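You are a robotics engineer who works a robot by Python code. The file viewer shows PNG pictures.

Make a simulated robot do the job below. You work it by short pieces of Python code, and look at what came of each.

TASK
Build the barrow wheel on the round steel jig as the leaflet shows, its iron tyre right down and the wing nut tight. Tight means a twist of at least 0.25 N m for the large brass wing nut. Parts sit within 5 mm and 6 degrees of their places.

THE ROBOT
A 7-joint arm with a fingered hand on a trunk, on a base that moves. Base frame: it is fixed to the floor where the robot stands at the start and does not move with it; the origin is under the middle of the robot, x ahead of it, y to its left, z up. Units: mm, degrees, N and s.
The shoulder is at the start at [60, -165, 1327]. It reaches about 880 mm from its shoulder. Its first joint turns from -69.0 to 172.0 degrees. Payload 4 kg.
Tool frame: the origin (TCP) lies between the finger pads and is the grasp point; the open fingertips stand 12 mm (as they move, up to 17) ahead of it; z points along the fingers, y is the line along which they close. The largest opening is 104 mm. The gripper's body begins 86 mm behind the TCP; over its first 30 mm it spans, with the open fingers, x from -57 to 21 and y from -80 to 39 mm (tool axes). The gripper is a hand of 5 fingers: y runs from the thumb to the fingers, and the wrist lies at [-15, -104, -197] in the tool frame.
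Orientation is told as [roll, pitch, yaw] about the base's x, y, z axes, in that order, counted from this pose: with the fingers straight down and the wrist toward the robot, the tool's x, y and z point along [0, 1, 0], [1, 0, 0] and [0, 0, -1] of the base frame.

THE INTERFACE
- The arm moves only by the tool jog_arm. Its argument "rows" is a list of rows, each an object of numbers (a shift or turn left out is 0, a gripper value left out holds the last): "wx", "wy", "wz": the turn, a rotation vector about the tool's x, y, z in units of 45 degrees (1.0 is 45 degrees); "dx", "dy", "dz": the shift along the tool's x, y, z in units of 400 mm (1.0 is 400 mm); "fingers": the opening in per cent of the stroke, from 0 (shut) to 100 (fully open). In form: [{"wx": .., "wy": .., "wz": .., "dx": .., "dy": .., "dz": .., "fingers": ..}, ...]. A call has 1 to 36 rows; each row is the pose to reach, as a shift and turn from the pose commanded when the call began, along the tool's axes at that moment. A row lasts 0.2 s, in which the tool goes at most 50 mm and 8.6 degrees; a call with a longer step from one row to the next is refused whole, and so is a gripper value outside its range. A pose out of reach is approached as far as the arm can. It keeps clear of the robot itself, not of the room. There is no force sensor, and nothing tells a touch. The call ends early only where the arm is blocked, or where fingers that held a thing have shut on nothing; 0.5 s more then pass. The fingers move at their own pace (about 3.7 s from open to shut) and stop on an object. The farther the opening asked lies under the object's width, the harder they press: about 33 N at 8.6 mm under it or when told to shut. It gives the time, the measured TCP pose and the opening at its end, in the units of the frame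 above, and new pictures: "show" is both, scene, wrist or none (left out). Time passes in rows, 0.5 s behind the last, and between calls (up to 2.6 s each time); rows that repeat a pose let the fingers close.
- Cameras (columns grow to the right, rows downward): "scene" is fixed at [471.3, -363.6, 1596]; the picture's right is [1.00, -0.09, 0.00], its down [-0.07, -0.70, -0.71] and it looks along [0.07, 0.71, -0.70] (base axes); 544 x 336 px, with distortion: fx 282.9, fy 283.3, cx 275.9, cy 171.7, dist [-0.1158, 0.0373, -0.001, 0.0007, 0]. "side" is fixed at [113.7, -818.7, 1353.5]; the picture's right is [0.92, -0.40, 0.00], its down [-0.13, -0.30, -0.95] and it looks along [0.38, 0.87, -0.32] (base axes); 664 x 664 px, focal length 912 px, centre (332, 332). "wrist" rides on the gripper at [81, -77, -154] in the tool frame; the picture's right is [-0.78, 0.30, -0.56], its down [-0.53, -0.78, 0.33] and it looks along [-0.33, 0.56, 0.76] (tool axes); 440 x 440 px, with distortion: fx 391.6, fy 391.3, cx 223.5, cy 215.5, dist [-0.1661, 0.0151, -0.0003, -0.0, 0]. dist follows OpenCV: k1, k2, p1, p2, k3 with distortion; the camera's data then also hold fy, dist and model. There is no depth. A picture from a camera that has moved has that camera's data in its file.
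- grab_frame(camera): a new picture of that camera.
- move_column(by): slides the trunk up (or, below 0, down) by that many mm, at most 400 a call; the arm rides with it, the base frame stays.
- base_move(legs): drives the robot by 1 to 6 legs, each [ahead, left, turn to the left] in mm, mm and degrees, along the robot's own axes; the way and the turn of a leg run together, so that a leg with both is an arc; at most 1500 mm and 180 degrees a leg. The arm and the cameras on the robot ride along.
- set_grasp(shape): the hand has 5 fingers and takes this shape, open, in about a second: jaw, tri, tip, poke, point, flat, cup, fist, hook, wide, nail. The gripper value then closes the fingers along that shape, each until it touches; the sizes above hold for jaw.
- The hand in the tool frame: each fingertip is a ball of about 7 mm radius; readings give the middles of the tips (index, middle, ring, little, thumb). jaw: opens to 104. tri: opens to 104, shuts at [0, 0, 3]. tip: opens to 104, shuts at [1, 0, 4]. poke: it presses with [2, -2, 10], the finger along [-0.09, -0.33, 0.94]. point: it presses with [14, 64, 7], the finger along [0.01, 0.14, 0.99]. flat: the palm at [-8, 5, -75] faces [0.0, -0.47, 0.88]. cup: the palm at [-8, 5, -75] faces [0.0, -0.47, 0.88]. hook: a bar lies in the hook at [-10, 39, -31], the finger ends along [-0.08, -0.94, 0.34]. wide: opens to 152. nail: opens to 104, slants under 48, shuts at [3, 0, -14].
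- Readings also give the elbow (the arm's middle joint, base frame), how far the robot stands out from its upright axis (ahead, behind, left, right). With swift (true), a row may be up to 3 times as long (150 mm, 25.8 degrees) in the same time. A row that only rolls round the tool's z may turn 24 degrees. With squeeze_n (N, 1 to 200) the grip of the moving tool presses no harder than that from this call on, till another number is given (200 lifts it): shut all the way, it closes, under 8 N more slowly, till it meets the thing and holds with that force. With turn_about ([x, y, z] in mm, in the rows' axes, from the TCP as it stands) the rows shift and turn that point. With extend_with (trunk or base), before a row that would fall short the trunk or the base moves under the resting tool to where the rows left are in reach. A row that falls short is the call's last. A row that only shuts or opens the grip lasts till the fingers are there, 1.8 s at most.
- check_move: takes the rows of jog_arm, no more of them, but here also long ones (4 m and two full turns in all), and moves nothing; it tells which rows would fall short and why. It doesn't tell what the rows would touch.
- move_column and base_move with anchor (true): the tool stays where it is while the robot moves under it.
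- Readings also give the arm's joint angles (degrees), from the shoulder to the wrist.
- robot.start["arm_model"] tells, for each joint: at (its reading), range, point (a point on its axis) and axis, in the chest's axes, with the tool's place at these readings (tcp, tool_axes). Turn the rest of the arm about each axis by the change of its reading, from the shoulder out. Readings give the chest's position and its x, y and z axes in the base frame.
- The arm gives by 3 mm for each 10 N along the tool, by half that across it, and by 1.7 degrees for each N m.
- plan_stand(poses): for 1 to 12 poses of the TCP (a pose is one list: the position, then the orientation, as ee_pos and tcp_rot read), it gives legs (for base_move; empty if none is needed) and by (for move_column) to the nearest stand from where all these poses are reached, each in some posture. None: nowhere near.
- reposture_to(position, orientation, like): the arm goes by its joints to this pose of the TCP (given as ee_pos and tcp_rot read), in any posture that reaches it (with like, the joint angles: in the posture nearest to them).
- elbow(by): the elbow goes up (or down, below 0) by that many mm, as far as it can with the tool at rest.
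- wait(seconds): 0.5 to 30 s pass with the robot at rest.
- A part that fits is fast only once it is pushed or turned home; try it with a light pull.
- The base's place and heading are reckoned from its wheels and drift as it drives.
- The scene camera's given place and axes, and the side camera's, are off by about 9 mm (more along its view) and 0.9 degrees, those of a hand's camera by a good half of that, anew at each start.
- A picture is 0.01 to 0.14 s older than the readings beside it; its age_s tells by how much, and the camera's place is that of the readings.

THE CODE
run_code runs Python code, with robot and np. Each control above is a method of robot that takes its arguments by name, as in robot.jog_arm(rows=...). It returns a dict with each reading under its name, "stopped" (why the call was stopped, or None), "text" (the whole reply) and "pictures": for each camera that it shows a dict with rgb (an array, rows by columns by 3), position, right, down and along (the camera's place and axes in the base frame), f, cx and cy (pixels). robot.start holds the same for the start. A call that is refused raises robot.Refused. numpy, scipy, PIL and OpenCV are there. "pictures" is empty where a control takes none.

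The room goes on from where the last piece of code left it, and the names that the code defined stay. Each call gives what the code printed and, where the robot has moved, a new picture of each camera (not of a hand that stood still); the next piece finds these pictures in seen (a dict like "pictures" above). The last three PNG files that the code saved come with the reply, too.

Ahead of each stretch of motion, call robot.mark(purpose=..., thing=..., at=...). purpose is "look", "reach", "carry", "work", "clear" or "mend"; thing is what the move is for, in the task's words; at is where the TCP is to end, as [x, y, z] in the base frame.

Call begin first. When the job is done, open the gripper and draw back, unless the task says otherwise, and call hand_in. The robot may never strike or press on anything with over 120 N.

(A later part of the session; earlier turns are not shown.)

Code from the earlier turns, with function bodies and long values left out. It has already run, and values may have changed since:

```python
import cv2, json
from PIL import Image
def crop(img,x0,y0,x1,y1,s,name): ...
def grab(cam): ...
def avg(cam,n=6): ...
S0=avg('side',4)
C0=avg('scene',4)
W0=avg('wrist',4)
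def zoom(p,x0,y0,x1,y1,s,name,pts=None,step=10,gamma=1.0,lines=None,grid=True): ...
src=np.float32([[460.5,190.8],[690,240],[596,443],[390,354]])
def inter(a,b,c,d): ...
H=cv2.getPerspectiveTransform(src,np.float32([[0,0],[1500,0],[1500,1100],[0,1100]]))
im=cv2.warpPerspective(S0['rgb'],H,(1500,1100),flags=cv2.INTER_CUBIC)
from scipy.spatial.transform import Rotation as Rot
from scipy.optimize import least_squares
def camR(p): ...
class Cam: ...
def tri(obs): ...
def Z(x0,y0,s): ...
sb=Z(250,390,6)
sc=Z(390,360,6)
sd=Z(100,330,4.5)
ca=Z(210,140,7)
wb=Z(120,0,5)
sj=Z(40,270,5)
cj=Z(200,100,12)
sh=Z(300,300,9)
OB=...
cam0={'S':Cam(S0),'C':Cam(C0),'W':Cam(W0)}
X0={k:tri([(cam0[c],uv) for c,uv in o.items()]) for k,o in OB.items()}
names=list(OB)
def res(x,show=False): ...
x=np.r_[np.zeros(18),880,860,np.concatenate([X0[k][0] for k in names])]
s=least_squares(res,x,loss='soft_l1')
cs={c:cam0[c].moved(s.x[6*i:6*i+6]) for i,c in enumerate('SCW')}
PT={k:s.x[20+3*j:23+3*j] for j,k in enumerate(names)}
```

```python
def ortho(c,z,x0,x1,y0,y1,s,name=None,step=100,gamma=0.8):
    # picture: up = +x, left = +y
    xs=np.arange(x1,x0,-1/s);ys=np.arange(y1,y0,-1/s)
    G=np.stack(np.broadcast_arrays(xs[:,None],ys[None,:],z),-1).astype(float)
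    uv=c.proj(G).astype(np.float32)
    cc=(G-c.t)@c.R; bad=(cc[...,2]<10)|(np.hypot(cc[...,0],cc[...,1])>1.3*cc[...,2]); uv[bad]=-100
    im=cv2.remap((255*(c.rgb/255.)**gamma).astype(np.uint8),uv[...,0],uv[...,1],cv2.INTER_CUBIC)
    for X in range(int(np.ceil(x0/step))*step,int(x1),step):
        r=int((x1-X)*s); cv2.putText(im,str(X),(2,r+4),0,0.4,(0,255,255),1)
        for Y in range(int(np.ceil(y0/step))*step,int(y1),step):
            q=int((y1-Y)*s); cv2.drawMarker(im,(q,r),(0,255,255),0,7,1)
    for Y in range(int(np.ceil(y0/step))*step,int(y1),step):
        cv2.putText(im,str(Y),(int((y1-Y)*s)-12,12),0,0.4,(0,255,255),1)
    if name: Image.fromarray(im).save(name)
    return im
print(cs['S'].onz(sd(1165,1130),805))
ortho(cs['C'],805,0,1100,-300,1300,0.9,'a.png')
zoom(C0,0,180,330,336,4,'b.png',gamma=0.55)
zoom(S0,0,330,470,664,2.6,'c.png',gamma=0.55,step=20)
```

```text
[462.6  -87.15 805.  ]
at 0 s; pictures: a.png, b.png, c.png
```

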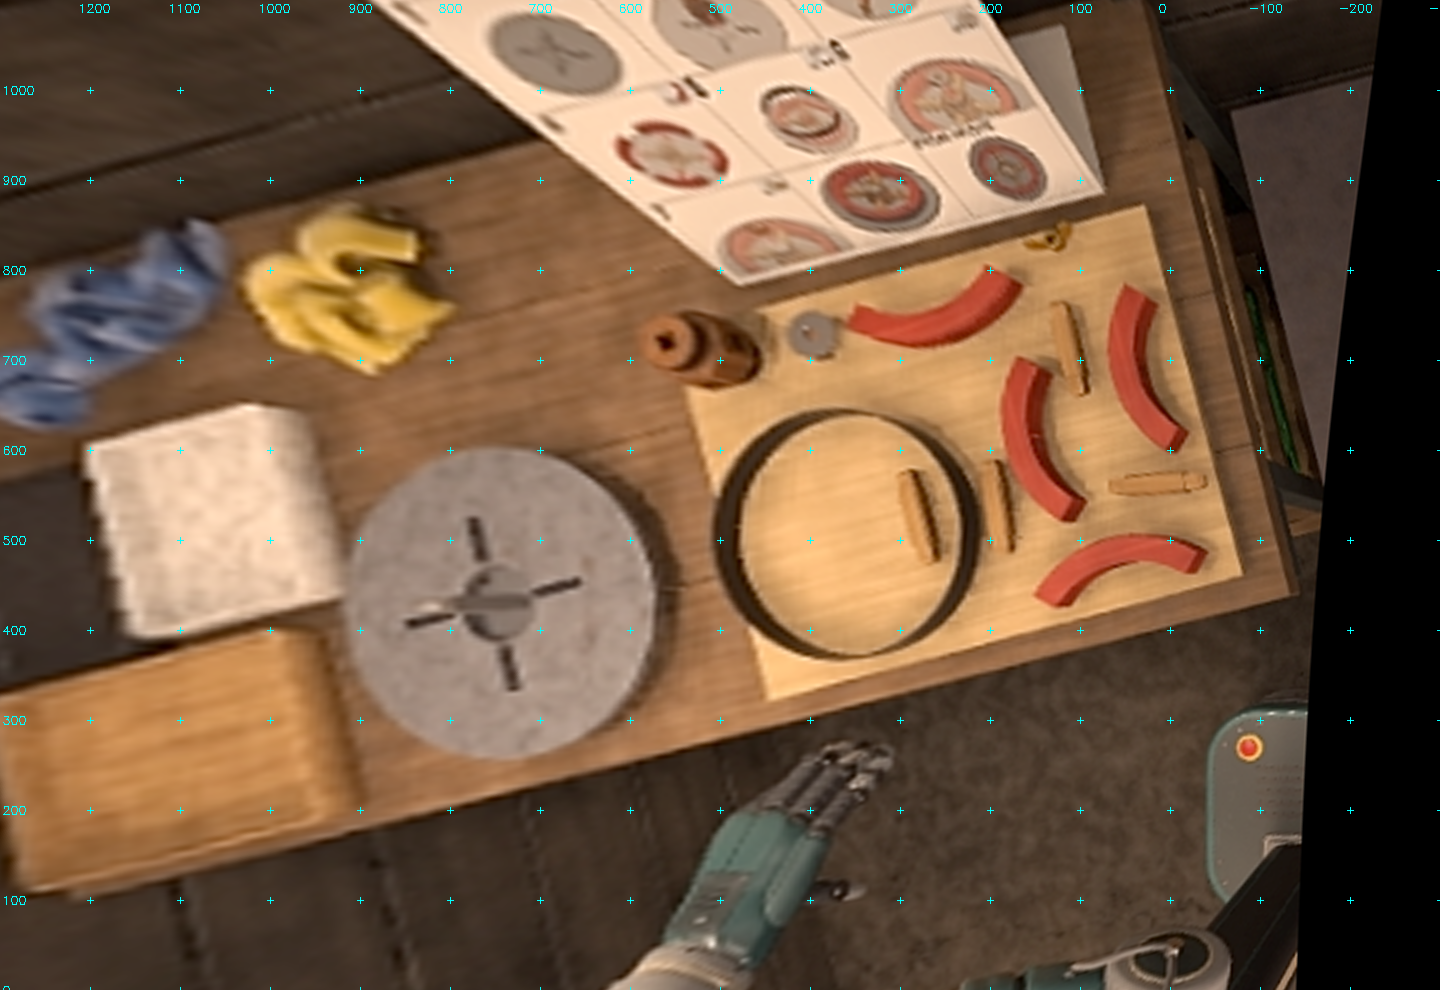

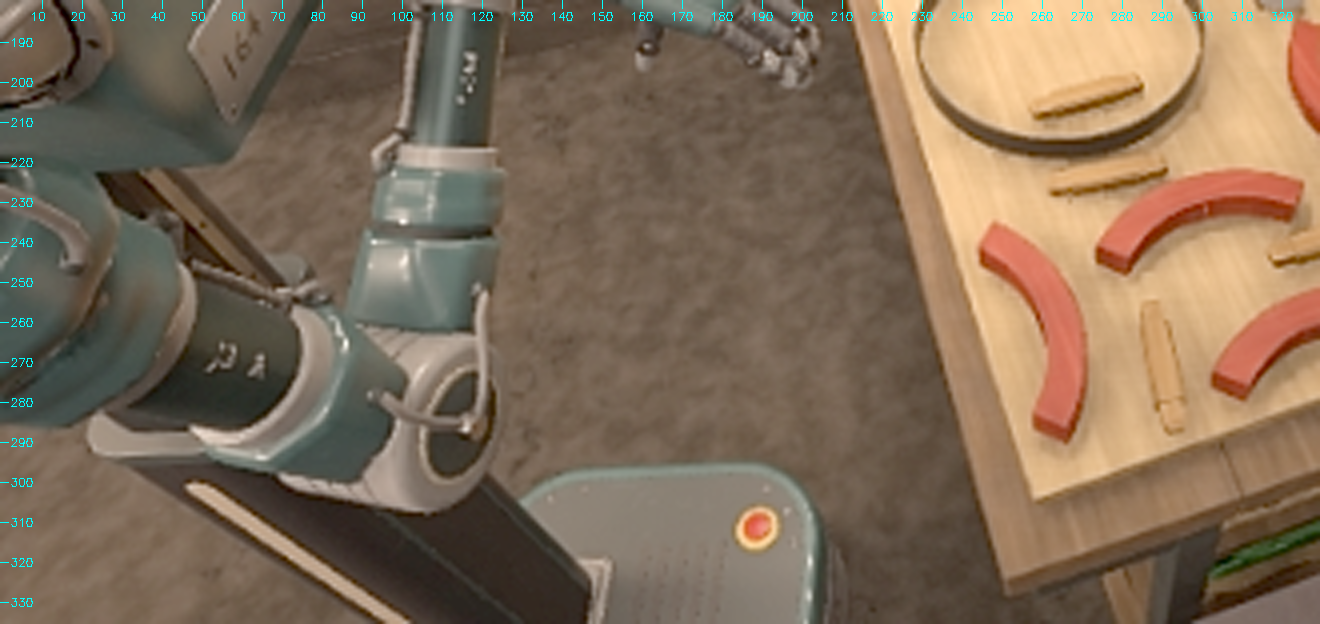

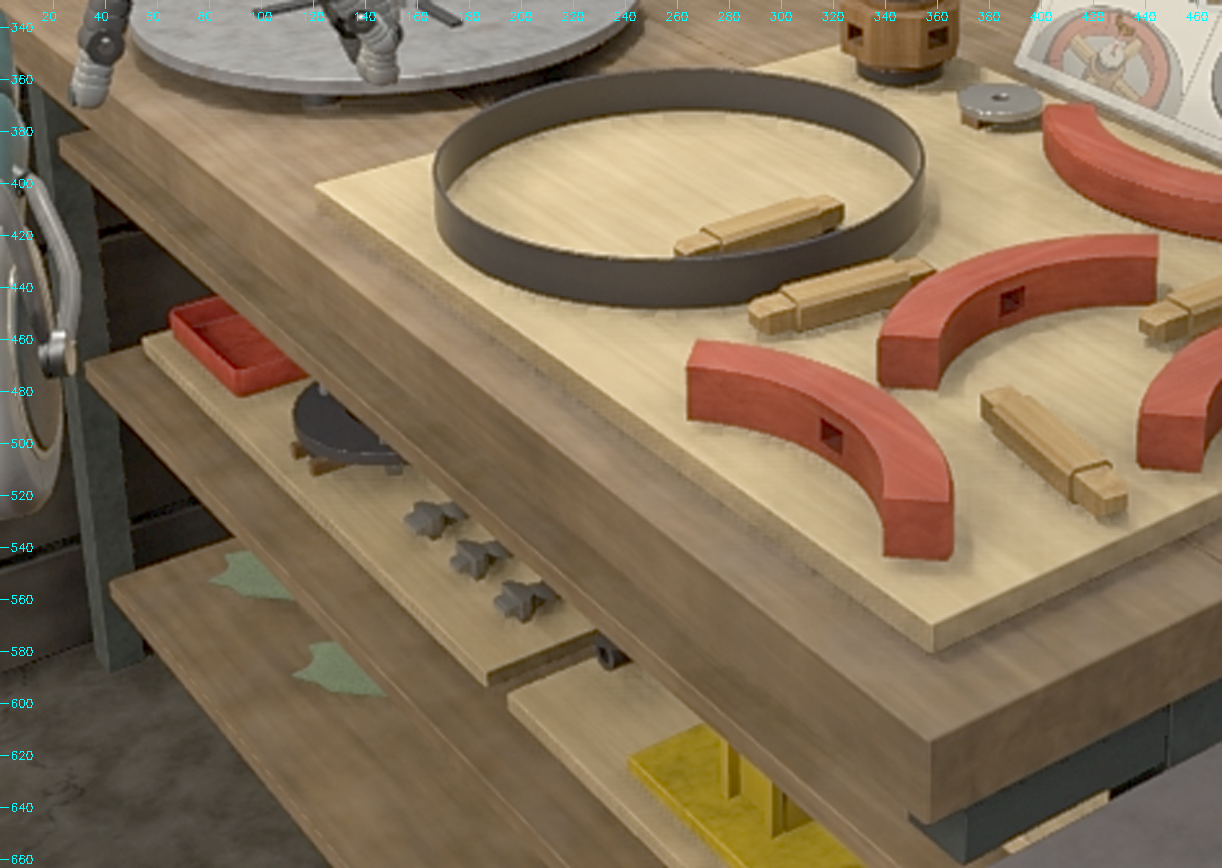

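```python
AM=robot.start['arm_model']
q0=np.array(AM['at']);AP=np.array(AM['point']);AA=np.array(AM['axis']);AA/=np.linalg.norm(AA,axis=1)[:,None];QR=np.array(AM['range'])
def orth(R):
    U,_,Vt=np.linalg.svd(R);return U@Vt
Rt0=orth(np.array(AM['tool_axes']).T);pt0=np.array(AM['tcp'])
def rv(v): return Rot.from_rotvec(np.radians(np.asarray(v,float))).as_matrix()
def Rz(a): return rv([0,0,a])
def Rx(a): return rv([a,0,0])
def Ry(a): return rv([0,a,0])
def fk(q):
    R=np.eye(3);t=np.zeros(3);ps=[];ax=[]
    for i in range(7):
        ps.append(R@AP[i]+t);ax.append(R@AA[i])
        Ri=cv2.Rodrigues(AA[i]*np.radians(q[i]-q0[i]))[0]; t=t+R@(AP[i]-Ri@AP[i]);R=R@Ri
    return R@pt0+t,R@Rt0,np.array(ps),np.array(ax)
RD=np.array([[0,1,0],[1,0,0],[0,0,-1.]])
def R_of(rpy): return Rot.from_euler('xyz',rpy,degrees=True).as_matrix()@RD
def rpy_of(R): return Rot.from_matrix(R@RD.T).as_euler('xyz',degrees=True)
print('wrist in tool',Rt0.T@(AP[5]-pt0),Rt0.T@(AP[6]-pt0),'j7',Rt0.T@AA[6])
qm=QR.mean(1);qh=(QR[:,1]-QR[:,0])/2
def ik(p,R,q,it=60,null=0.0):
    q=np.array(q,float)
    for k in range(it):
        pp,RR,ps,ax=fk(q)
        e=np.r_[p-pp,200*cv2.Rodrigues(R@RR.T)[0].ravel()]
        if np.linalg.norm(e)<0.05 and (null==0 or k>it-10): break
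        J=np.r_[np.cross(ax,pp-ps).T,200*ax.T]
        Ji=J.T@np.linalg.inv(J@J.T+100*np.eye(6))
        dq=np.degrees(Ji@e)
        if null and k<=it-10:
            n=np.linalg.svd(J)[2][-1]; g=-((q-qm)/qh)**5/qh*1000; dq+=np.clip(null*n@g,-4,4)*n
        m=np.abs(dq).max()
        if m>20:dq*=20/m
        q=np.clip(q+dq,QR[:,0],QR[:,1])
    return q,np.linalg.norm(e)
TH=15.0;U=np.array([np.cos(np.radians(TH)),np.sin(np.radians(TH)),0]);V=np.array([-U[1],U[0],0]);EZ=np.array([0,0,1.])
def dirv(a): return np.array([np.cos(np.radians(a)),np.sin(np.radians(a)),0])
J=np.array([431,711,0.])
poses={'hub':([696,466,875],[15,45]),'hubJ':(J+[0,0,950],[15,45,105]),
'sp1':([522,265,828],[105,-75]),'sp2':([535,175,828],[100,-80]),'sp3':([705,90,828],[105,-75]),'sp4':([560,-5,828],[2]),
'F1':([470,45,835],[15]),'F2':([600,140,835],[105,-75]),'F3':([675,30,835],[105,-75]),'F4':([728,232,835],[15]),'nut':([823,117,832],[15]),
's15':(J+90*dirv(15)+[0,0,845],[105,-75]),'s105':(J+110*dirv(105)+[0,0,845],[15,195]),'s195':(J+110*dirv(195)+[0,0,845],[105,-75]),'s-75':(J+90*dirv(-75)+[0,0,845],[15]),
'f15':(J+145*dirv(15)+[0,0,845],[15]),'f105':(J+145*dirv(105)+[0,0,845],[105]),'f195':(J+145*dirv(195)+[0,0,845],[15,195]),'f-75':(J+145*dirv(-75)+[0,0,845],[105,-75])}
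seeds=[[45,30,-30,70,0,0,0],[45,30,-30,70,60,-60,-60],[45,30,-30,70,-60,-60,60],[40,10,-50,80,-35,-90,100],[40,40,-20,80,35,-60,-120]]
def evalstand(u,v,h,zc,show=False):
    c=u*U+v*V+[0,0,zc];Rc=Rz(h);out={}
    for k,(p,ys) in poses.items():
        for y in ys:
            best=None
            for sd_ in seeds:
                q,e=ik(Rc.T@(np.array(p)-c),Rc.T@Rz(y)@RD,sd_,40,1.0)
                m=np.minimum(q-QR[:,0],QR[:,1]-q).min() if e<1 else -e
                if best is None or m>best[0]:best=(m,q)
                if m>25:break
            out[f'{k}/{y}']=round(best[0])
            if show: print(k,y,round(best[0]),best[1].round(),'elbow',(Rc@fk(best[1])[2][3]+c).round())
    return out
import time;t=time.time()
for st in [(115,380,15,1250),(115,450,15,1250),(115,450,15,1180),(115,520,15,1200)]:
    print(st,evalstand(*st))
print(time.time()-t)
```

```text
wrist in tool [ -15.04 -104.44 -197.27] [ -14.98  -71.27 -153.34] j7 [-0.   0.6  0.8]
(115, 380, 15, 1250) {'hub/15': 38, 'hub/45': 54, 'hubJ/15': 13, 'hubJ/45': 28, 'hubJ/105': 34, 'sp1/105': 29, 'sp1/-75': 12, 'sp2/100': 35, 'sp2/-80': 15, 'sp3/105': -53, 'sp3/-75': 32, 'sp4/2': 39, 'F1/15': 27, 'F2/105': 38, 'F2/-75': 20, 'F3/105': -52, 'F3/-75': 31, 'F4/15': 63, 'nut/15': -20, 's15/105': 21, 's15/-75': -200, 's105/15': 1, 's105/195': -184, 's195/105': 36, 's195/-75': -45, 's-75/15': 25, 'f15/15': 11, 'f105/105': 4, 'f195/15': 15, 'f195/195': 14, 'f-75/105': 51, 'f-75/-75': -37}
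(115, 450, 15, 1250) {'hub/15': 46, 'hub/45': 62, 'hubJ/15': 11, 'hubJ/45': 27, 'hubJ/105': 45, 'sp1/105': 35, 'sp1/-75': 16, 'sp2/100': 38, 'sp2/-80': 19, 'sp3/105': -77, 'sp3/-75': 30, 'sp4/2': 49, 'F1/15': 29, 'F2/105': 25, 'F2/-75': 24, 'F3/105': -77, 'F3/-75': 33, 'F4/15': 57, 'nut/15': -56, 's15/105': 32, 's15/-75': -118, 's105/15': 13, 's105/195': -91, 's195/105': 39, 's195/-75': -6, 's-75/15': 27, 'f15/15': 23, 'f105/105': 18, 'f195/15': 20, 'f195/195': 25, 'f-75/105': 49, 'f-75/-75': -5}
(115, 450, 15, 1180) {'hub/15': 39, 'hub/45': 60, 'hubJ/15': 6, 'hubJ/45': 27, 'hubJ/105': 45, 'sp1/105': 35, 'sp1/-75': 12, 'sp2/100': 37, 'sp2/-80': 15, 'sp3/105': -64, 'sp3/-75': 28, 'sp4/2': 40, 'F1/15': 33, 'F2/105': 30, 'F2/-75': 18, 'F3/105': -65, 'F3/-75': 32, 'F4/15': 61, 'nut/15': -32, 's15/105': 36, 's15/-75': -43, 's105/15': 13, 's105/195': -68, 's195/105': 32, 's195/-75': 0, 's-75/15': 17, 'f15/15': 24, 'f105/105': 20, 'f195/15': 12, 'f195/195': 24, 'f-75/105': 46, 'f-75/-75': -59}
(115, 520, 15, 1200) {'hub/15': 46, 'hub/45': 65, 'hubJ/15': 8, 'hubJ/45': 26, 'hubJ/105': 45, 'sp1/105': 37, 'sp1/-75': 16, 'sp2/100': 38, 'sp2/-80': 18, 'sp3/105': -103, 'sp3/-75': 31, 'sp4/2': 57, 'F1/15': 33, 'F2/105': -20, 'F2/-75': 23, 'F3/105': -127, 'F3/-75': 36, 'F4/15': 49, 'nut/15': -83, 's15/105': 45, 's15/-75': -20, 's105/15': 18, 's105/195': 4, 's195/105': 28, 's195/-75': 2, 's-75/15': 25, 'f15/15': 27, 'f105/105': 32, 'f195/15': 14, 'f195/195': 30, 'f-75/105': 39, 'f-75/-75': -3}
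3.2949435710906982
at 0 s; pictures: none, as the robot has not moved
```

```python
seeds=[[45,30,-30,70,0,0,0],[45,30,-30,70,60,-60,-60],[45,30,-30,70,-60,-60,60],[40,10,-50,80,-35,-90,100],[40,40,-20,80,35,-60,-120],[0,30,60,70,0,-20,0],[-20,30,90,70,40,-50,-100],[-20,30,90,70,-40,-50,100]]
for st in [(115,150,105,1300),(115,220,105,1300),(115,220,105,1220),(115,280,105,1250),(60,330,60,1250),(115,420,15,1200)]:
    print(st,evalstand(*st))
evalstand(115,440,15,1230,True);
```

```text
(115, 150, 105, 1300) {'hub/15': 40, 'hub/45': 34, 'hubJ/15': 18, 'hubJ/45': 34, 'hubJ/105': 38, 'sp1/105': 19, 'sp1/-75': 30, 'sp2/100': 15, 'sp2/-80': 31, 'sp3/105': 11, 'sp3/-75': 36, 'sp4/2': 9, 'F1/15': 17, 'F2/105': 19, 'F2/-75': 40, 'F3/105': 5, 'F3/-75': 36, 'F4/15': 27, 'nut/15': 30, 's15/105': 54, 's15/-75': -4, 's105/15': 33, 's105/195': -33, 's195/105': 38, 's195/-75': 24, 's-75/15': 27, 'f15/15': 33, 'f105/105': 60, 'f195/15': 19, 'f195/195': 36, 'f-75/105': 28, 'f-75/-75': 29}
(115, 220, 105, 1300) {'hub/15': 39, 'hub/45': 29, 'hubJ/15': 18, 'hubJ/45': 24, 'hubJ/105': 33, 'sp1/105': 18, 'sp1/-75': 30, 'sp2/100': 18, 'sp2/-80': 35, 'sp3/105': -38, 'sp3/-75': 36, 'sp4/2': 10, 'F1/15': 18, 'F2/105': 14, 'F2/-75': 33, 'F3/105': -41, 'F3/-75': 43, 'F4/15': 31, 'nut/15': 18, 's15/105': 27, 's15/-75': 25, 's105/15': 29, 's105/195': 25, 's195/105': 26, 's195/-75': 27, 's-75/15': 28, 'f15/15': 32, 'f105/105': 67, 'f195/15': 19, 'f195/195': 37, 'f-75/105': 34, 'f-75/-75': 34}
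(115, 220, 105, 1220) {'hub/15': 31, 'hub/45': 30, 'hubJ/15': 16, 'hubJ/45': 19, 'hubJ/105': 30, 'sp1/105': 18, 'sp1/-75': 20, 'sp2/100': 15, 'sp2/-80': 24, 'sp3/105': -19, 'sp3/-75': 29, 'sp4/2': 10, 'F1/15': 8, 'F2/105': 9, 'F2/-75': 16, 'F3/105': -34, 'F3/-75': 28, 'F4/15': 30, 'nut/15': 18, 's15/105': 32, 's15/-75': 24, 's105/15': 22, 's105/195': 33, 's195/105': 20, 's195/-75': 19, 's-75/15': 18, 'f15/15': 33, 'f105/105': 57, 'f195/15': 12, 'f195/195': 28, 'f-75/105': 25, 'f-75/-75': 23}
(115, 280, 105, 1250) {'hub/15': 36, 'hub/45': 26, 'hubJ/15': 16, 'hubJ/45': 13, 'hubJ/105': 26, 'sp1/105': 17, 'sp1/-75': 26, 'sp2/100': 13, 'sp2/-80': 34, 'sp3/105': -58, 'sp3/-75': 33, 'sp4/2': 12, 'F1/15': 4, 'F2/105': 7, 'F2/-75': 30, 'F3/105': -82, 'F3/-75': 24, 'F4/15': 25, 'nut/15': -11, 's15/105': 29, 's15/-75': 30, 's105/15': 23, 's105/195': 40, 's195/105': 18, 's195/-75': 23, 's-75/15': 16, 'f15/15': 33, 'f105/105': 46, 'f195/15': 13, 'f195/195': 29, 'f-75/105': 29, 'f-75/-75': 34}
(60, 330, 60, 1250) {'hub/15': 40, 'hub/45': 59, 'hubJ/15': 13, 'hubJ/45': 29, 'hubJ/105': 46, 'sp1/105': 43, 'sp1/-75': 17, 'sp2/100': 32, 'sp2/-80': 26, 'sp3/105': -41, 'sp3/-75': 48, 'sp4/2': 26, 'F1/15': 26, 'F2/105': 47, 'F2/-75': 35, 'F3/105': -40, 'F3/-75': 48, 'F4/15': 41, 'nut/15': 5, 's15/105': 60, 's15/-75': 17, 's105/15': 26, 's105/195': -26, 's195/105': 35, 's195/-75': 4, 's-75/15': 27, 'f15/15': 27, 'f105/105': 57, 'f195/15': 18, 'f195/195': 30, 'f-75/105': 44, 'f-75/-75': 5}
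(115, 420, 15, 1200) {'hub/15': 39, 'hub/45': 61, 'hubJ/15': 7, 'hubJ/45': 28, 'hubJ/105': 40, 'sp1/105': 33, 'sp1/-75': 11, 'sp2/100': 37, 'sp2/-80': 15, 'sp3/105': -57, 'sp3/-75': 29, 'sp4/2': 38, 'F1/15': 32, 'F2/105': 36, 'F2/-75': 20, 'F3/105': -61, 'F3/-75': 28, 'F4/15': 61, 'nut/15': -24, 's15/105': 30, 's15/-75': -145, 's105/15': 9, 's105/195': -103, 's195/105': 37, 's195/-75': -7, 's-75/15': 20, 'f15/15': 20, 'f105/105': 14, 'f195/15': 13, 'f195/195': 22, 'f-75/105': 49, 'f-75/-75': -60}
hub 15 44 [ 40.  23. -28.  78.  23. -71.  22.] elbow [ 340.  250. 1000.]
hub 45 62 [ 59.  39. -64.  70.  69. -50.  -4.] elbow [ 383.  182. 1096.]
hubJ 15 9 [  51.    4.  -66.  104.   15. -106.   69.] elbow [ 359.  376. 1022.]
hubJ 45 25 [ 48.  10. -60. 107.  26. -90.  40.] elbow [ 357.  336. 1012.]
hubJ 105 43 [ 76.  20. -86.  91.  91. -55. -24.] elbow [ 428.  296. 1153.]
sp1 105 34 [  80.   67. -113.   81.  -44.   57.   79.] elbow [ 317.   53. 1196.]
sp1 -75 15 [  14.   -7.   15.  104.  -47. -100.   61.] elbow [183. 374. 906.]
sp2 100 38 [  76.   71. -109.   69.  -40.   64.   71.] elbow [ 297.   38. 1193.]
sp2 -80 19 [ 17.  -2.  26. 100. -44. -96.  57.] elbow [210. 343. 910.]
sp3 105 -68 [  67.   41.  -34.    6.   76.  -92. -131.] elbow [ 394.  169. 1142.]
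sp3 -75 28 [ 56.   5.  62.  50. -73. -63.  51.] elbow [ 384.  342. 1049.]
sp4 2 35 [-31.  79.   7.  80.  84. -27.   1.] elbow [ 168.  -16. 1166.]
F1 15 30 [-36.  48.  38.  99.  69. -55. -20.] elbow [  54.   29. 1044.]
F2 105 33 [  74.   56. -108.   37.  -35.   82.   57.] elbow [ 356.   99. 1166.]
F2 -75 24 [ 25.   6.  27.  87. -39. -91.  54.] elbow [263. 311. 932.]
F3 105 -78 [ 70.  55. -96.  22. -41.  89.  50.] elbow [ 357.  104. 1156.]
F3 -75 31 [ 53.   8.  62.  56. -65. -63.  41.] elbow [ 376.  318. 1035.]
F4 15 62 [ 41.  49. -38.  64.  57. -49.   2.] elbow [ 321.  115. 1064.]
nut 15 -38 [ 57.  29.  28.  23.  17. -54. -47.] elbow [ 389.  213. 1085.]
s15 105 32 [ 70.   9. -88.  58. 102. -52. -52.] elbow [ 413.  361. 1112.]
s15 -75 -122 [  65.  -23.  -52.   12.    9. -104.  132.] elbow [ 332.  527. 1111.]
s105 15 12 [ 47. -11. -75.  77.   7. -90.  75.] elbow [ 310.  457. 1008.]
s105 195 -92 [  70.  -23.  -74.    2.   84. -102. -140.] elbow [ 338.  531. 1133.]
s195 105 38 [ 57.  24. -86. 106.  65. -53. -10.] elbow [ 387.  266. 1058.]
s195 -75 -5 [  80.  -16. -114.   78.   89. -104. -172.] elbow [ 374.  499. 1169.]
s-75 15 25 [ 16.   3. -39. 108. -11. -90.  38.] elbow [206. 334. 908.]
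f15 15 22 [ 54.  -1. -66.  65.  16. -74.  61.] elbow [ 361.  407. 1037.]
f105 105 17 [ 66.  -6. -89.  61.  85. -48. -29.] elbow [ 381.  443. 1096.]
f195 15 17 [  1.  -6. -57. 116. -33. -97.  45.] elbow [ 99. 364. 894.]
f195 195 24 [  66.    2.  -92.   80.  103.  -91. -103.] elbow [ 395.  398. 1089.]
f-75 105 49 [ 72.  39. -98.  93. 102. -43. -47.] elbow [ 403.  189. 1143.]
f-75 -75 -26 [  20.  -23.  -17.   83.  -57. -115.   93.] elbow [183. 477. 945.]
at 0 s; pictures: none, as the robot has not moved
```

```python
print('estop',tri([(cs['C'],Z(0,180,4)(757,528)),(cs['W'],np.array([27,420.]))]))
zoom(W0,0,120,440,440,3,'a.png',gamma=0.45,step=20)
ze=tri([(cs['C'],Z(0,180,4)(757,528)),(cs['W'],np.array([27,420.]))])[0][2]
ortho(cs['C'],ze-15,-300,400,-350,350,1.3,'b.png')
zoom(C0,0,0,544,336,2.6,'c.png',gamma=0.5,step=20)
for st in [(70,290,75,1280),(70,250,85,1280),(90,260,85,1280),(100,300,70,1280),(100,340,60,1280),(100,220,95,1300)]:
    print(st,evalstand(*st))
```

```text
estop (array([125.59, 115.88, 233.89]), array([ 0.5 , -0.14, -0.01,  0.23]))
(70, 290, 75, 1280) {'hub/15': 42, 'hub/45': 38, 'hubJ/15': 18, 'hubJ/45': 30, 'hubJ/105': 43, 'sp1/105': 25, 'sp1/-75': 33, 'sp2/100': 22, 'sp2/-80': 36, 'sp3/105': -38, 'sp3/-75': 48, 'sp4/2': 28, 'F1/15': 17, 'F2/105': 20, 'F2/-75': 42, 'F3/105': -43, 'F3/-75': 42, 'F4/15': 34, 'nut/15': 18, 's15/105': 58, 's15/-75': 22, 's105/15': 28, 's105/195': -19, 's195/105': 34, 's195/-75': 22, 's-75/15': 27, 'f15/15': 28, 'f105/105': 66, 'f195/15': 20, 'f195/195': 31, 'f-75/105': 42, 'f-75/-75': 22}
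(70, 250, 85, 1280) {'hub/15': 41, 'hub/45': 36, 'hubJ/15': 20, 'hubJ/45': 25, 'hubJ/105': 43, 'sp1/105': 25, 'sp1/-75': 32, 'sp2/100': 22, 'sp2/-80': 35, 'sp3/105': -31, 'sp3/-75': 41, 'sp4/2': 24, 'F1/15': 27, 'F2/105': 18, 'F2/-75': 42, 'F3/105': -36, 'F3/-75': 32, 'F4/15': 32, 'nut/15': 27, 's15/105': 56, 's15/-75': 21, 's105/15': 29, 's105/195': -23, 's195/105': 35, 's195/-75': 22, 's-75/15': 26, 'f15/15': 29, 'f105/105': 65, 'f195/15': 20, 'f195/195': 33, 'f-75/105': 42, 'f-75/-75': 23}
(90, 260, 85, 1280) {'hub/15': 40, 'hub/45': 35, 'hubJ/15': 18, 'hubJ/45': 27, 'hubJ/105': 38, 'sp1/105': 24, 'sp1/-75': 29, 'sp2/100': 21, 'sp2/-80': 33, 'sp3/105': -28, 'sp3/-75': 39, 'sp4/2': 22, 'F1/15': 25, 'F2/105': 17, 'F2/-75': 42, 'F3/105': -31, 'F3/-75': 30, 'F4/15': 30, 'nut/15': 27, 's15/105': 59, 's15/-75': 24, 's105/15': 27, 's105/195': -4, 's195/105': 31, 's195/-75': 23, 's-75/15': 26, 'f15/15': 28, 'f105/105': 71, 'f195/15': 19, 'f195/195': 32, 'f-75/105': 38, 'f-75/-75': 23}
(100, 300, 70, 1280) {'hub/15': 40, 'hub/45': 38, 'hubJ/15': 15, 'hubJ/45': 27, 'hubJ/105': 38, 'sp1/105': 25, 'sp1/-75': 21, 'sp2/100': 22, 'sp2/-80': 32, 'sp3/105': -25, 'sp3/-75': 33, 'sp4/2': 27, 'F1/15': 16, 'F2/105': 20, 'F2/-75': 26, 'F3/105': -28, 'F3/-75': 35, 'F4/15': 35, 'nut/15': 28, 's15/105': 67, 's15/-75': 14, 's105/15': 26, 's105/195': -5, 's195/105': 31, 's195/-75': 11, 's-75/15': 27, 'f15/15': 26, 'f105/105': 64, 'f195/15': 19, 'f195/195': 27, 'f-75/105': 37, 'f-75/-75': 5}
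(100, 340, 60, 1280) {'hub/15': 42, 'hub/45': 44, 'hubJ/15': 14, 'hubJ/45': 27, 'hubJ/105': 39, 'sp1/105': 45, 'sp1/-75': 16, 'sp2/100': 24, 'sp2/-80': 26, 'sp3/105': -33, 'sp3/-75': 44, 'sp4/2': 33, 'F1/15': 22, 'F2/105': 48, 'F2/-75': 33, 'F3/105': -34, 'F3/-75': 45, 'F4/15': 37, 'nut/15': 27, 's15/105': 66, 's15/-75': 11, 's105/15': 25, 's105/195': -5, 's195/105': 31, 's195/-75': 10, 's-75/15': 28, 'f15/15': 27, 'f105/105': 58, 'f195/15': 20, 'f195/195': 26, 'f-75/105': 39, 'f-75/-75': 3}
(100, 220, 95, 1300) {'hub/15': 43, 'hub/45': 33, 'hubJ/15': 19, 'hubJ/45': 25, 'hubJ/105': 39, 'sp1/105': 25, 'sp1/-75': 31, 'sp2/100': 21, 'sp2/-80': 34, 'sp3/105': -25, 'sp3/-75': 36, 'sp4/2': 15, 'F1/15': 21, 'F2/105': 18, 'F2/-75': 43, 'F3/105': -28, 'F3/-75': 28, 'F4/15': 27, 'nut/15': 30, 's15/105': 55, 's15/-75': 24, 's105/15': 30, 's105/195': -14, 's195/105': 34, 's195/-75': 25, 's-75/15': 28, 'f15/15': 29, 'f105/105': 68, 'f195/15': 20, 'f195/195': 34, 'f-75/105': 27, 'f-75/-75': 27}
at 0 s; pictures: a.png, b.png, c.png
```

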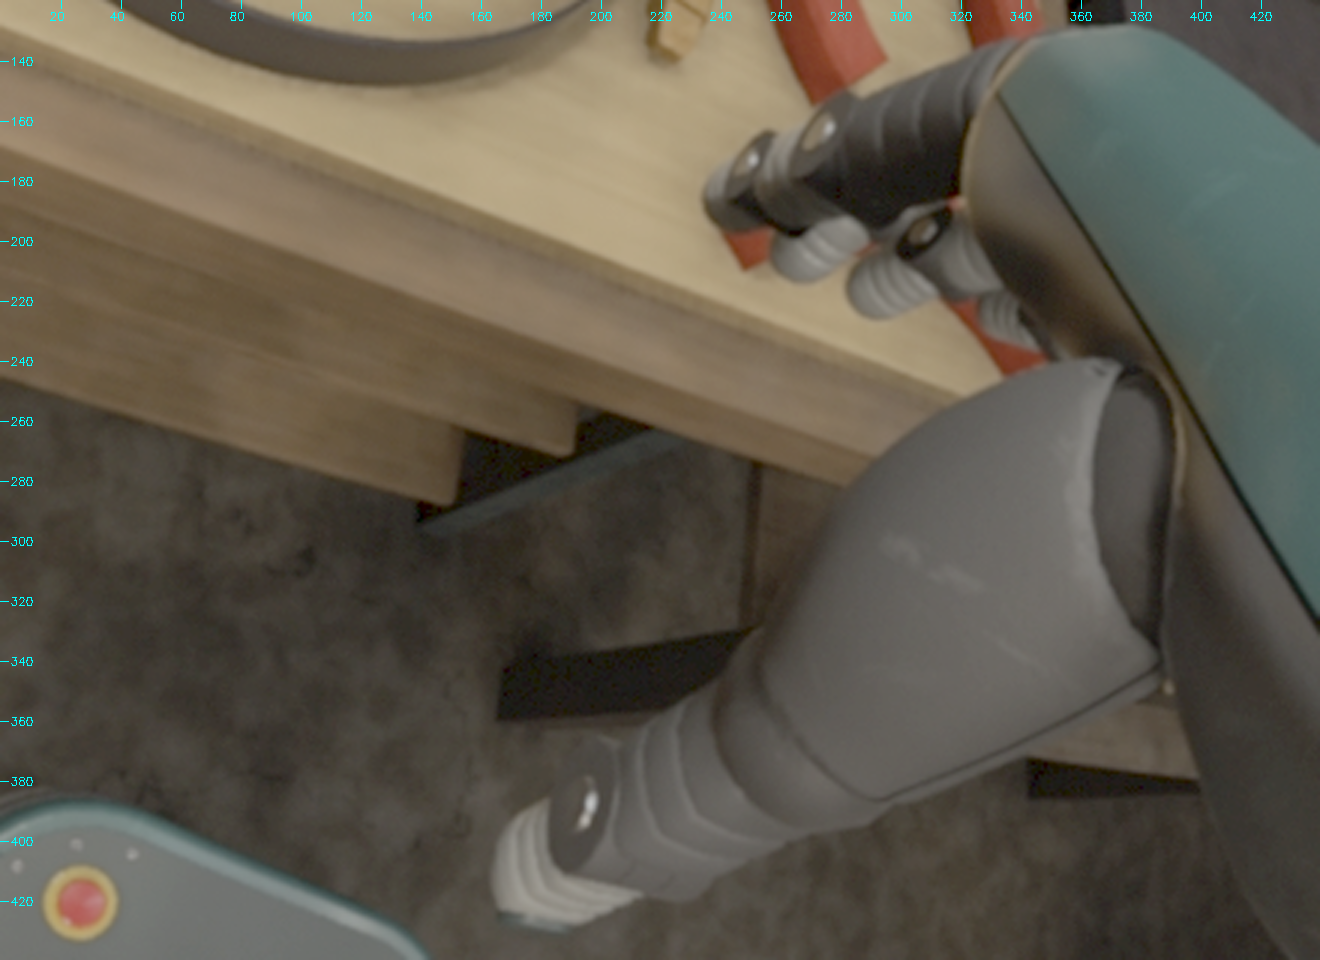

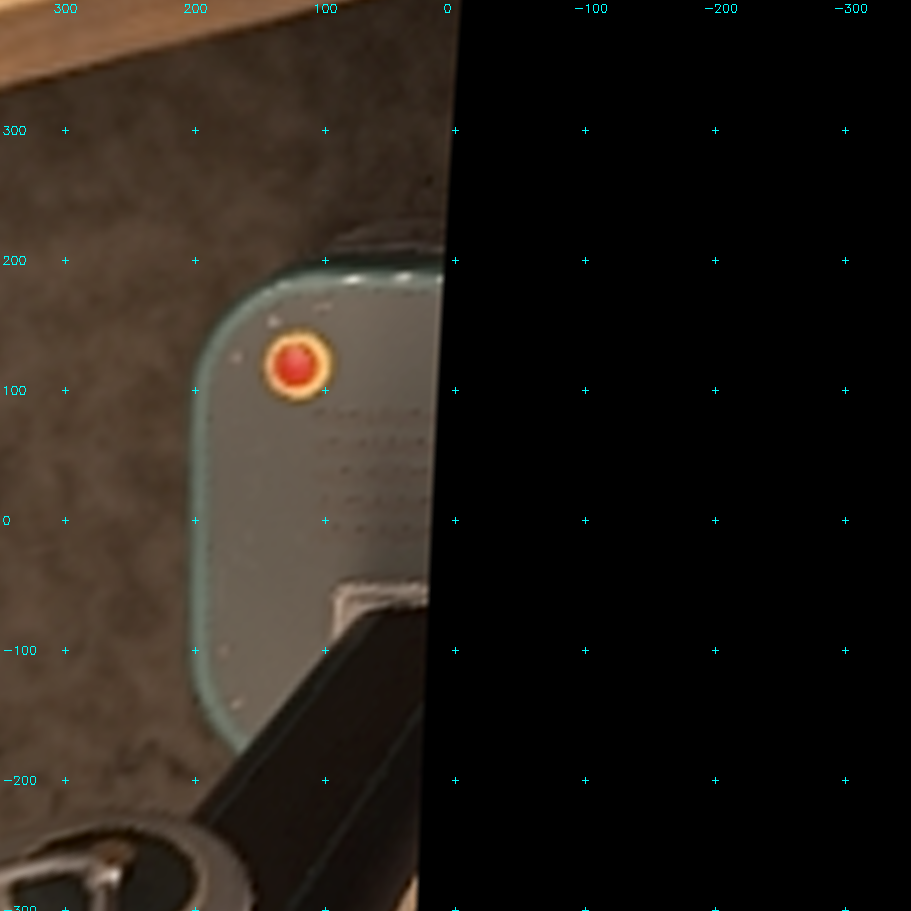

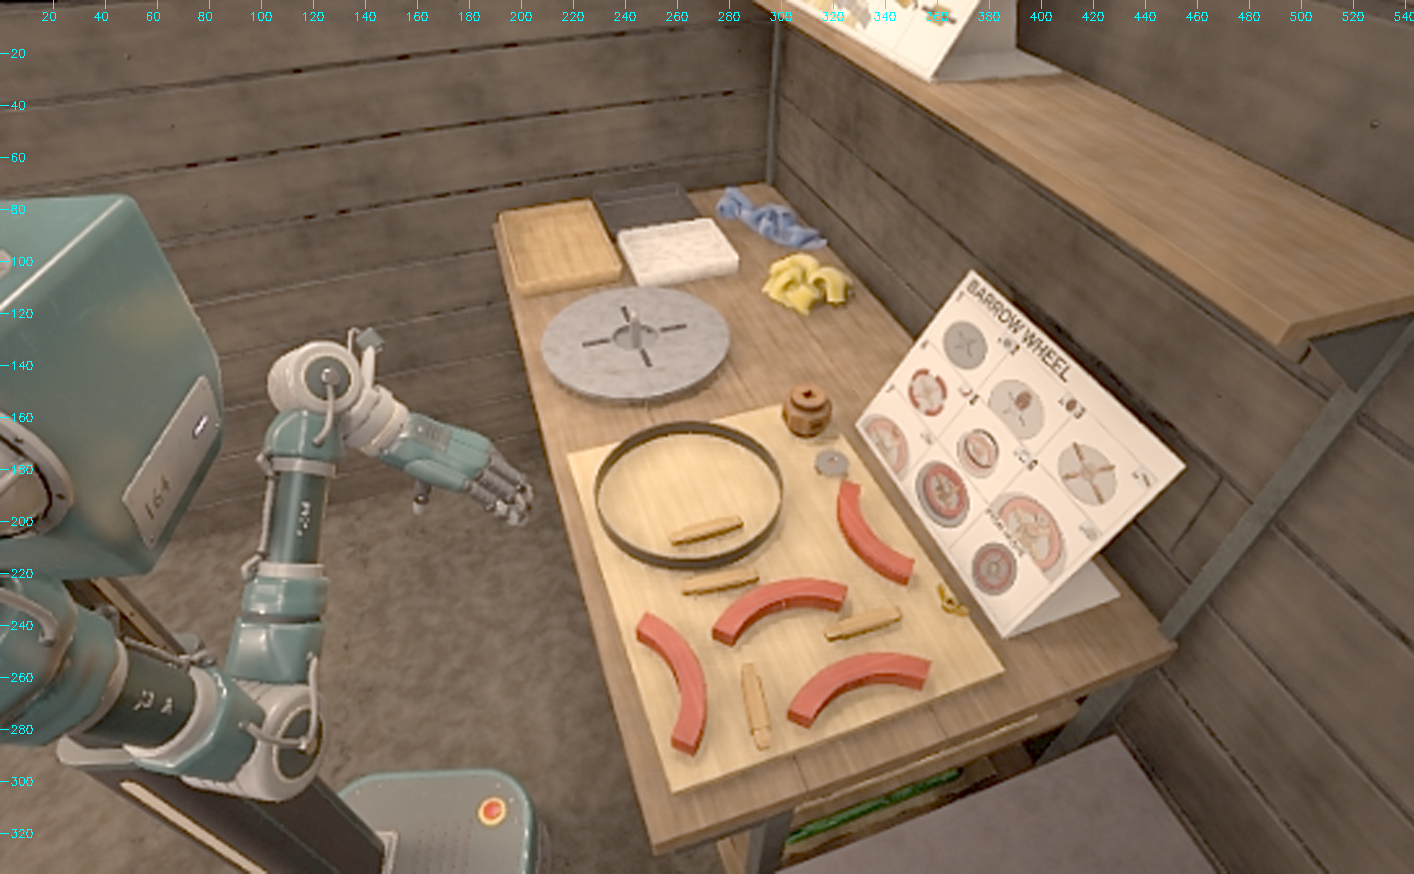

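```python
def line2(c1,a1,b1,c2,a2,b2):
    n=np.cross(c2.ray(a2),c2.ray(b2));out=[]
    for q in (a1,b1):
        d=c1.ray(q);X=c1.t+d*((c2.t-c1.t)@n/(d@n));out.append([X@U,X@V,X[2]])
    return np.array(out)
w=Z(0,120,3);s_=Z(0,330,2.6);c_=Z(0,0,2.6)
print('low shelf',line2(cs['W'],w(0,378),w(455,505),cs['S'],s_(110,581),s_(330,868)))
print('leg foot',[(X@U,X@V) for X in [cs['W'].onz(w(418,520),0),cs['S'].onz(s_(97,665),0)]])
print('upper shelf',line2(cs['C'],c_(790,10),c_(1283,325),cs['S'],np.array([130,17.]),np.array([660,22.])))
print('leaflet',[(X@U,X@V,X[2]) for X in [PT['L1'],cs['S'].onz(np.array([390,354.]),808),cs['S'].onz(np.array([596,443.]),808)]])
seq=[('hub',[696,466,875],30),('hubJ',J+[0,0,950],30),('sp3',[705,90,828],-75),('s195',J+110*dirv(195)+[0,0,845],-75),('sp4',[560,-5,828],2),('s-75',J+90*dirv(-75)+[0,0,845],15),
('sp2',[535,175,828],100),('s15',J+90*dirv(15)+[0,0,845],105),('sp1',[522,265,828],105),('s105',J+100*dirv(105)+[0,0,845],195),
('F2',[600,140,835],105),('f105',J+145*dirv(105)+[0,0,845],105),('F1',[470,45,835],15),('f15',J+145*dirv(15)+[0,0,845],15),('F3',[675,30,835],-75),('f195',J+145*dirv(195)+[0,0,845],15),('F4',[728,232,835],15),('f-75',J+145*dirv(-75)+[0,0,845],105),('nut',[823,117,832],15),('nutJ',J+[0,0,900],150),('nutJ2',J+[0,0,900],-30)]
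def simseq(u,v,h,zc,show=False):
    c=u*U+v*V+[0,0,zc];Rc=Rz(h);q=q0.copy();p=Rc@pt0+c;y=h;out={}
    for k,p1,y1 in seq:
        p1=np.array(p1,float);mm=99;em=0
        for t in np.linspace(0,1,16)[1:]:
            pp=p+(p1-p)*t+[0,0,100*np.sin(np.pi*t)];yy=y+(y1-y)*t
            q,e=ik(Rc.T@(pp-c),Rc.T@Rz(yy)@RD,q,12,0.5)
            mm=min(mm,np.minimum(q-QR[:,0],QR[:,1]-q).min());em=max(em,e)
        out[k]=round(mm) if em<1 else -round(em)
        if show: print(k,out[k],q.round(),(Rc@fk(q)[2][3]+c).round())
        p,y=p1,y1
    return out
for st in [(130,330,60,1290),(130,310,70,1290),(130,280,80,1290),(130,260,90,1290),(130,290,75,1326),(130,380,45,1260)]:
    print(st,simseq(*st))
simseq(130,290,75,1300,True);
```

```text
low shelf [[ 546.82  222.74   46.43]
 [ 574.53 -262.98  -55.37]]
leg foot [(np.float64(533.5016041730845), np.float64(-203.10819283312605)), (np.float64(544.9736779542578), np.float64(1163.0837842595818))]
upper shelf [[ 875.68  604.6  1339.46]
 [ 864.99 -245.26 1341.4 ]]
leaflet [(np.float64(1025.015496695014), np.float64(253.47715755754857), np.float64(1069.175173821314)), (np.float64(881.7399273159513), np.float64(259.42369571872223), np.float64(808.0)), (np.float64(874.6203152432648), np.float64(-160.803810891974), np.float64(808.0))]
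(130, 330, 60, 1290) {'hub': -65, 'hubJ': 8, 'sp3': -8, 's195': -83, 'sp4': -72, 's-75': 0, 'sp2': 5, 's15': 18, 'sp1': 20, 's105': 17, 'F2': -5, 'f105': 6, 'F1': -112, 'f15': -25, 'F3': 24, 'f195': -16, 'F4': 3, 'f-75': -101, 'nut': 2, 'nutJ': -91, 'nutJ2': -161}
(130, 310, 70, 1290) {'hub': -114, 'hubJ': 8, 'sp3': -17, 's195': -74, 'sp4': -67, 's-75': -8, 'sp2': 4, 's15': 15, 'sp1': 18, 's105': 17, 'F2': -1, 'f105': 9, 'F1': -118, 'f15': -89, 'F3': 15, 'f195': -25, 'F4': 1, 'f-75': -15, 'nut': -118, 'nutJ': 3, 'nutJ2': -380}
(130, 280, 80, 1290) {'hub': -171, 'hubJ': 8, 'sp3': -29, 's195': -56, 'sp4': -55, 's-75': -13, 'sp2': 3, 's15': 13, 'sp1': 18, 's105': 17, 'F2': 10, 'f105': 14, 'F1': -28, 'f15': 0, 'F3': 11, 'f195': -26, 'F4': 0, 'f-75': 22, 'nut': 27, 'nutJ': 25, 'nutJ2': -31}
(130, 260, 90, 1290) {'hub': -266, 'hubJ': 12, 'sp3': -6, 's195': -51, 'sp4': -52, 's-75': -11, 'sp2': 3, 's15': 11, 'sp1': 17, 's105': 17, 'F2': 8, 'f105': 12, 'F1': -71, 'f15': -55, 'F3': 10, 'f195': -30, 'F4': -2, 'f-75': 21, 'nut': 25, 'nutJ': 23, 'nutJ2': -31}
(130, 290, 75, 1326) {'hub': -127, 'hubJ': 14, 'sp3': 2, 's195': -35, 'sp4': -31, 's-75': 0, 'sp2': 1, 's15': 12, 'sp1': 19, 's105': 19, 'F2': 9, 'f105': 15, 'F1': -2, 'f15': 5, 'F3': 18, 'f195': 1, 'F4': 6, 'f-75': 20, 'nut': 26, 'nutJ': 30, 'nutJ2': -1}
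(130, 380, 45, 1260) {'hub': -15, 'hubJ': 5, 'sp3': -15, 's195': -109, 'sp4': -86, 's-75': 1, 'sp2': 6, 's15': 27, 'sp1': 23, 's105': 15, 'F2': -39, 'f105': -1, 'F1': -7, 'f15': 4, 'F3': 17, 'f195': -32, 'F4': 3, 'f-75': 28, 'nut': 2, 'nutJ': 12, 'nutJ2': -9}
hub -135 [-18.  27.  46. 100.  26. -67.  10.] [ 364.  208. 1013.]
hubJ 9 [  10.   23.   -9.  118.   -6. -102.   53.] [370. 365. 994.]
sp3 -17 [-14.  22.  83.  79. -18. -84.  69.] [346. 224. 999.]
s195 -59 [  24.  -23.   24.   83.  -64. -115.  122.] [ 142.  502. 1019.]
sp4 -55 [-66.   1.  66.  88.  74. -31. -15.] [ 167.   26. 1154.]
s-75 -2 [ -7.  -2.  13. 116. -27. -82.  44.] [210. 310. 960.]
sp2 5 [-54.  14.  68.  87.  92. -82. -99.] [ 257.   53. 1102.]
s15 13 [ 10.  34.   4.  82.  56. -67. -41.] [ 427.  346. 1026.]
sp1 18 [-48.  14.  62.  98.  85. -82. -90.] [ 260.   75. 1074.]
s105 17 [  53.   23.  -41.   33.   78.  -97. -121.] [ 410.  553. 1123.]
F2 11 [ -51.   27.   70.   67.   93.  -90. -110.] [ 331.   66. 1110.]
f105 15 [ 24.  21. -12.  77.  40. -64. -26.] [ 379.  439. 1017.]
F1 -16 [-60. -16.  74. 102.  78. -42. -38.] [  76.   73. 1130.]
f15 2 [ 19.   8.  16.  83. -23. -76.  43.] [307. 439. 988.]
F3 13 [-12.  19.  96.  81. -21. -80.  56.] [333. 232. 992.]
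f195 -14 [ -7. -11. -12. 113. -46. -91.  62.] [155. 323. 967.]
F4 2 [-38.  23.  65.  87.  42. -52.   2.] [ 320.  114. 1053.]
f-75 24 [-23.  29.  24. 110.  59. -68. -43.] [ 366.  188. 1023.]
nut 27 [-28.  40.  84.  46.  53. -52. -36.] [ 420.  158. 1079.]
nutJ 27 [ 17.  42. -10.  88.  78. -85. -68.] [ 466.  359. 1061.]
nutJ2 -18 [  20.   -4.    3.   94.  -46. -115.   84.] [240. 464. 988.]
at 0 s; pictures: none, as the robot has not moved
```

```python
tgt=105*U+275*V;th=np.radians(80)
Vm=np.array([[np.sin(th),-(1-np.cos(th))],[1-np.cos(th),np.sin(th)]])/th
al=np.linalg.solve(Vm,tgt[:2]);print(tgt,al)
end=tgt+Rz(80)@np.array([250.9,186,981.7])
robot.mark(purpose='reach',thing='hub',at=[float(v) for v in end])
r=robot.base_move(legs=[[float(al[0]),float(al[1]),80.0]])
print(r['text']);last=r
```

```text
[ 30.25 292.81   0.  ] [229.58 222.5 ]
time: 4.0
ee_pos: [-122.1, 558.2, 981.4]
tcp_rot: [0.1, 0.2, 82.2]
gripper_width: 103.9
shape: jaw
fingertips: [[5.7, 58.2, 3.5], [-10.6, 59.4, 3.7], [-28.0, 59.9, 0.3], [-43.5, 56.7, -18.7], [0.3, -58.8, 2.1]]
joint angles: [6.3, -9.5, -77.3, 117.3, -35.5, -114.4, 58.7]
elbow: [132.4, 374.1, 1000.9]
trunk travel left (down, up): [-822.0, 88.0]
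robot x, y, heading: [27.7, 284.5, 82.0]
stands out: [327.0, 240.0, 240.0, 240.0]
chest position: [30.0, 285.9, 1326.7]
chest axes: [[0.1348, 0.9909, -0.0004], [-0.9909, 0.1348, 0.0006], [0.0006, 0.0003, 1.0]]
cut short: leg 1
at 4 s; pictures: scene, wrist, side
```

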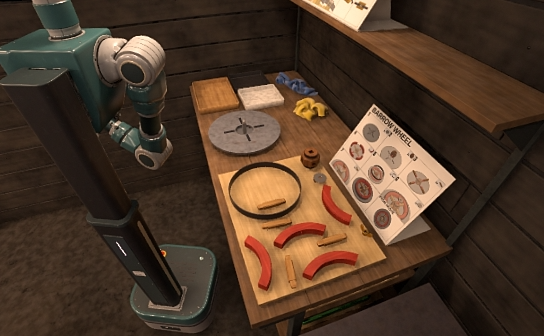

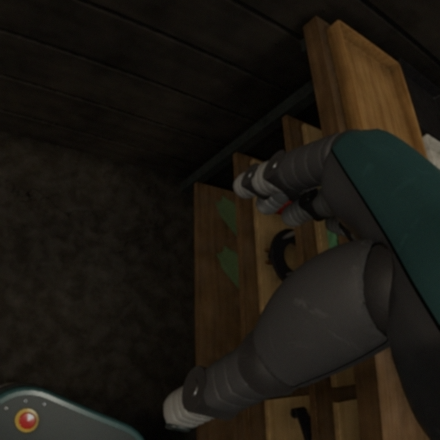

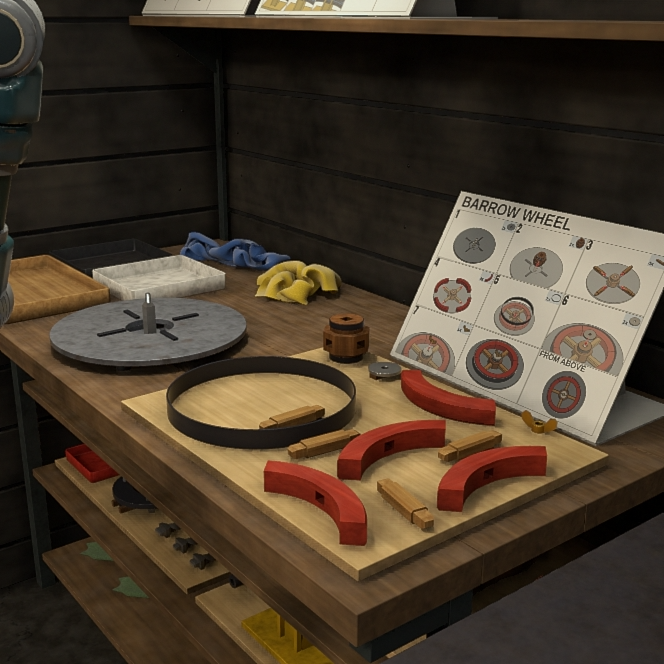

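```python
S1=avg('side',4);C1=avg('scene',4);W1=avg('wrist',2);r1=last
zoom(S1,90,280,210,355,10,'a.png',gamma=0.8)
from scipy.interpolate import CubicSpline
from scipy.ndimage import gaussian_filter1d
ST={'p':np.array(last['ee_pos'],float),'R':R_of(last['tcp_rot']),'f':100.}
def Ryaw(y): return Rz(y)@RD
def rotvec(R): return np.degrees(Rot.from_matrix(R).as_rotvec())
def path(wps,v=44,w=8.0,blend=25,ease=True):
    """wps: list of (p,R[,fingers[,speed]]); gives poses per row with rounded corners"""
    P=[ST['p']];Rs=[ST['R']];F=[ST['f']];VV=[v]
    for q in wps:
        P.append(np.array(q[0],float));Rs.append(q[1]);F.append(q[2] if len(q)>2 and q[2] is not None else F[-1]);VV.append(q[3] if len(q)>3 else v)
    pp=[P[0]];qq=[Rot.from_matrix(Rs[0]).as_quat()];ff=[F[1]];vv=[VV[1]];idx=[]
    for i in range(1,len(P)):
        d=rotvec(Rs[i]@Rs[i-1].T);n=int(max(np.linalg.norm(P[i]-P[i-1]),np.linalg.norm(d)*5,1)*2)+1
        for t in np.linspace(0,1,n+1)[1:]:
            pp.append(P[i-1]+t*(P[i]-P[i-1]));a=Rot.from_matrix(rv(d*t)@Rs[i-1]).as_quat();qq.append(a if a@qq[-1]>0 else -a);ff.append(F[i]);vv.append(VV[i])
        idx.append(len(pp)-1)
    A=np.c_[pp,qq];B=A.copy();ii=[0]+idx
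    for j in range(1,len(ii)-1):
        b=blend[j-1] if np.ndim(blend) else blend
        h=int(min(b*2,(ii[j]-ii[j-1])*0.5,(ii[j+1]-ii[j])*0.5))
        if h>1:
            t=np.linspace(0,1,2*h+1)[:,None];B[ii[j]-h:ii[j]+h+1]=(1-t)**2*A[ii[j]-h]+2*t*(1-t)*A[ii[j]]+t**2*A[ii[j]+h]
    RR=Rot.from_quat(B[:,3:]);dl=np.linalg.norm(np.diff(B[:,:3],axis=0),axis=1);da=np.degrees((RR[1:]*RR[:-1].inv()).magnitude())
    ds=np.maximum(np.maximum(dl,da*v/w),1e-6);vm=np.array(vv[1:],float)
    if ease:
        acc=22.;vm[0]=min(vm[0],8);vm[-1]=min(vm[-1],6)
        for i in range(1,len(vm)): vm[i]=min(vm[i],np.sqrt(vm[i-1]**2+2*acc*ds[i]))
        for i in range(len(vm)-2,-1,-1): vm[i]=min(vm[i],np.sqrt(vm[i+1]**2+2*acc*ds[i]))
    T=np.r_[0,np.cumsum(ds/vm)];n=int(np.ceil(T[-1]));out=[]
    for t in np.linspace(0,T[-1],n+1)[1:]:
        b=np.array([np.interp(t,T,B[:,k]) for k in range(7)]);i=min(np.searchsorted(T,t-1e-9),len(ff)-1)
        out.append((b[:3],Rot.from_quat(b[3:]).as_matrix(),ff[i]))
    return out
def torows(ps):
    rows=[]
    for p,R,f in ps:
        d=ST['R'].T@(p-ST['p'])/400;w=rotvec(ST['R'].T@R)/45
        rows.append(dict(dx=float(d[0]),dy=float(d[1]),dz=float(d[2]),wx=float(w[0]),wy=float(w[1]),wz=float(w[2]),fingers=float(f)))
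    return rows
def check(ps):
    if len(ps)>36: ps=[ps[i] for i in np.linspace(0,len(ps)-1,36).round().astype(int)]
    r=robot.check_move(rows=torows(ps));print(len(ps),'rows:',r['text']);return r
LOG=[]
def run(ps,quiet=False,**kw):
    global last
    while ps:
        a,ps=ps[:36],ps[36:]
        r=robot.jog_arm(rows=torows(a),**kw);last=r
        ST['p'],ST['R'],ST['f']=np.array(a[-1][0]),a[-1][1],a[-1][2]
        dp=np.array(r['ee_pos'])-ST['p'];dr=rotvec(R_of(r['tcp_rot'])@ST['R'].T)
        LOG.append((ST['p'].copy(),ST['R'].copy(),r))
        extra=[l for l in r['text'].split('\n') if l.split(':')[0] not in ('time','ee_pos','tcp_rot','gripper_width','shape','fingertips','joint angles','elbow','trunk travel left (down, up)','robot x, y, heading','stands out','chest position','chest axes')]
        print('t',r['time'],'pos',r['ee_pos'],'rot',r['tcp_rot'],'w',r['gripper_width'],'| err',dp,dr,'q',r['joint angles'],'elb',r['elbow'],extra,r['stopped'])
        if not quiet: print(' tips',r['fingertips'])
        if r['stopped'] or np.linalg.norm(dp)>15:
            print('STOPPED',r['text']);return r
    return r
VW={}
def snap(name,n=2):
    rs=[robot.grab_frame(camera='wrist') for i in range(n)]
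    p=dict(rs[-1]['pictures']['wrist']);p['rgb']=np.mean([q['pictures']['wrist']['rgb'].astype(float) for q in rs],0).round().astype(np.uint8)
    VW[name]={'W':p,'S':grab('side'),'C':grab('scene'),'r':last,'cp':ST['p'].copy(),'cR':ST['R'].copy()}
    return VW[name]
for p,r in ((W0,robot.start),(W1,r1)):
    R=R_of(r['tcp_rot']);print(R.T@(p['position']-r['ee_pos']),(R.T@camR(p)).T.round(4).tolist())
print(robot.grab_frame(camera='wrist')['text'])
```

```text
side diff 0.7965045422654473
scene diff 0.8164427229225023
wrist diff 1.34661673553719
[  80.4   -75.37 -153.27] [[-0.7767, 0.2986, -0.5547], [-0.536, -0.7759, 0.3328], [-0.331, 0.5557, 0.7626]]
[  80.08  -77.38 -152.99] [[-0.775, 0.2955, -0.5586], [-0.536, -0.7756, 0.3333], [-0.3348, 0.5577, 0.7595]]
taken
at 4 s; pictures: a.png
```

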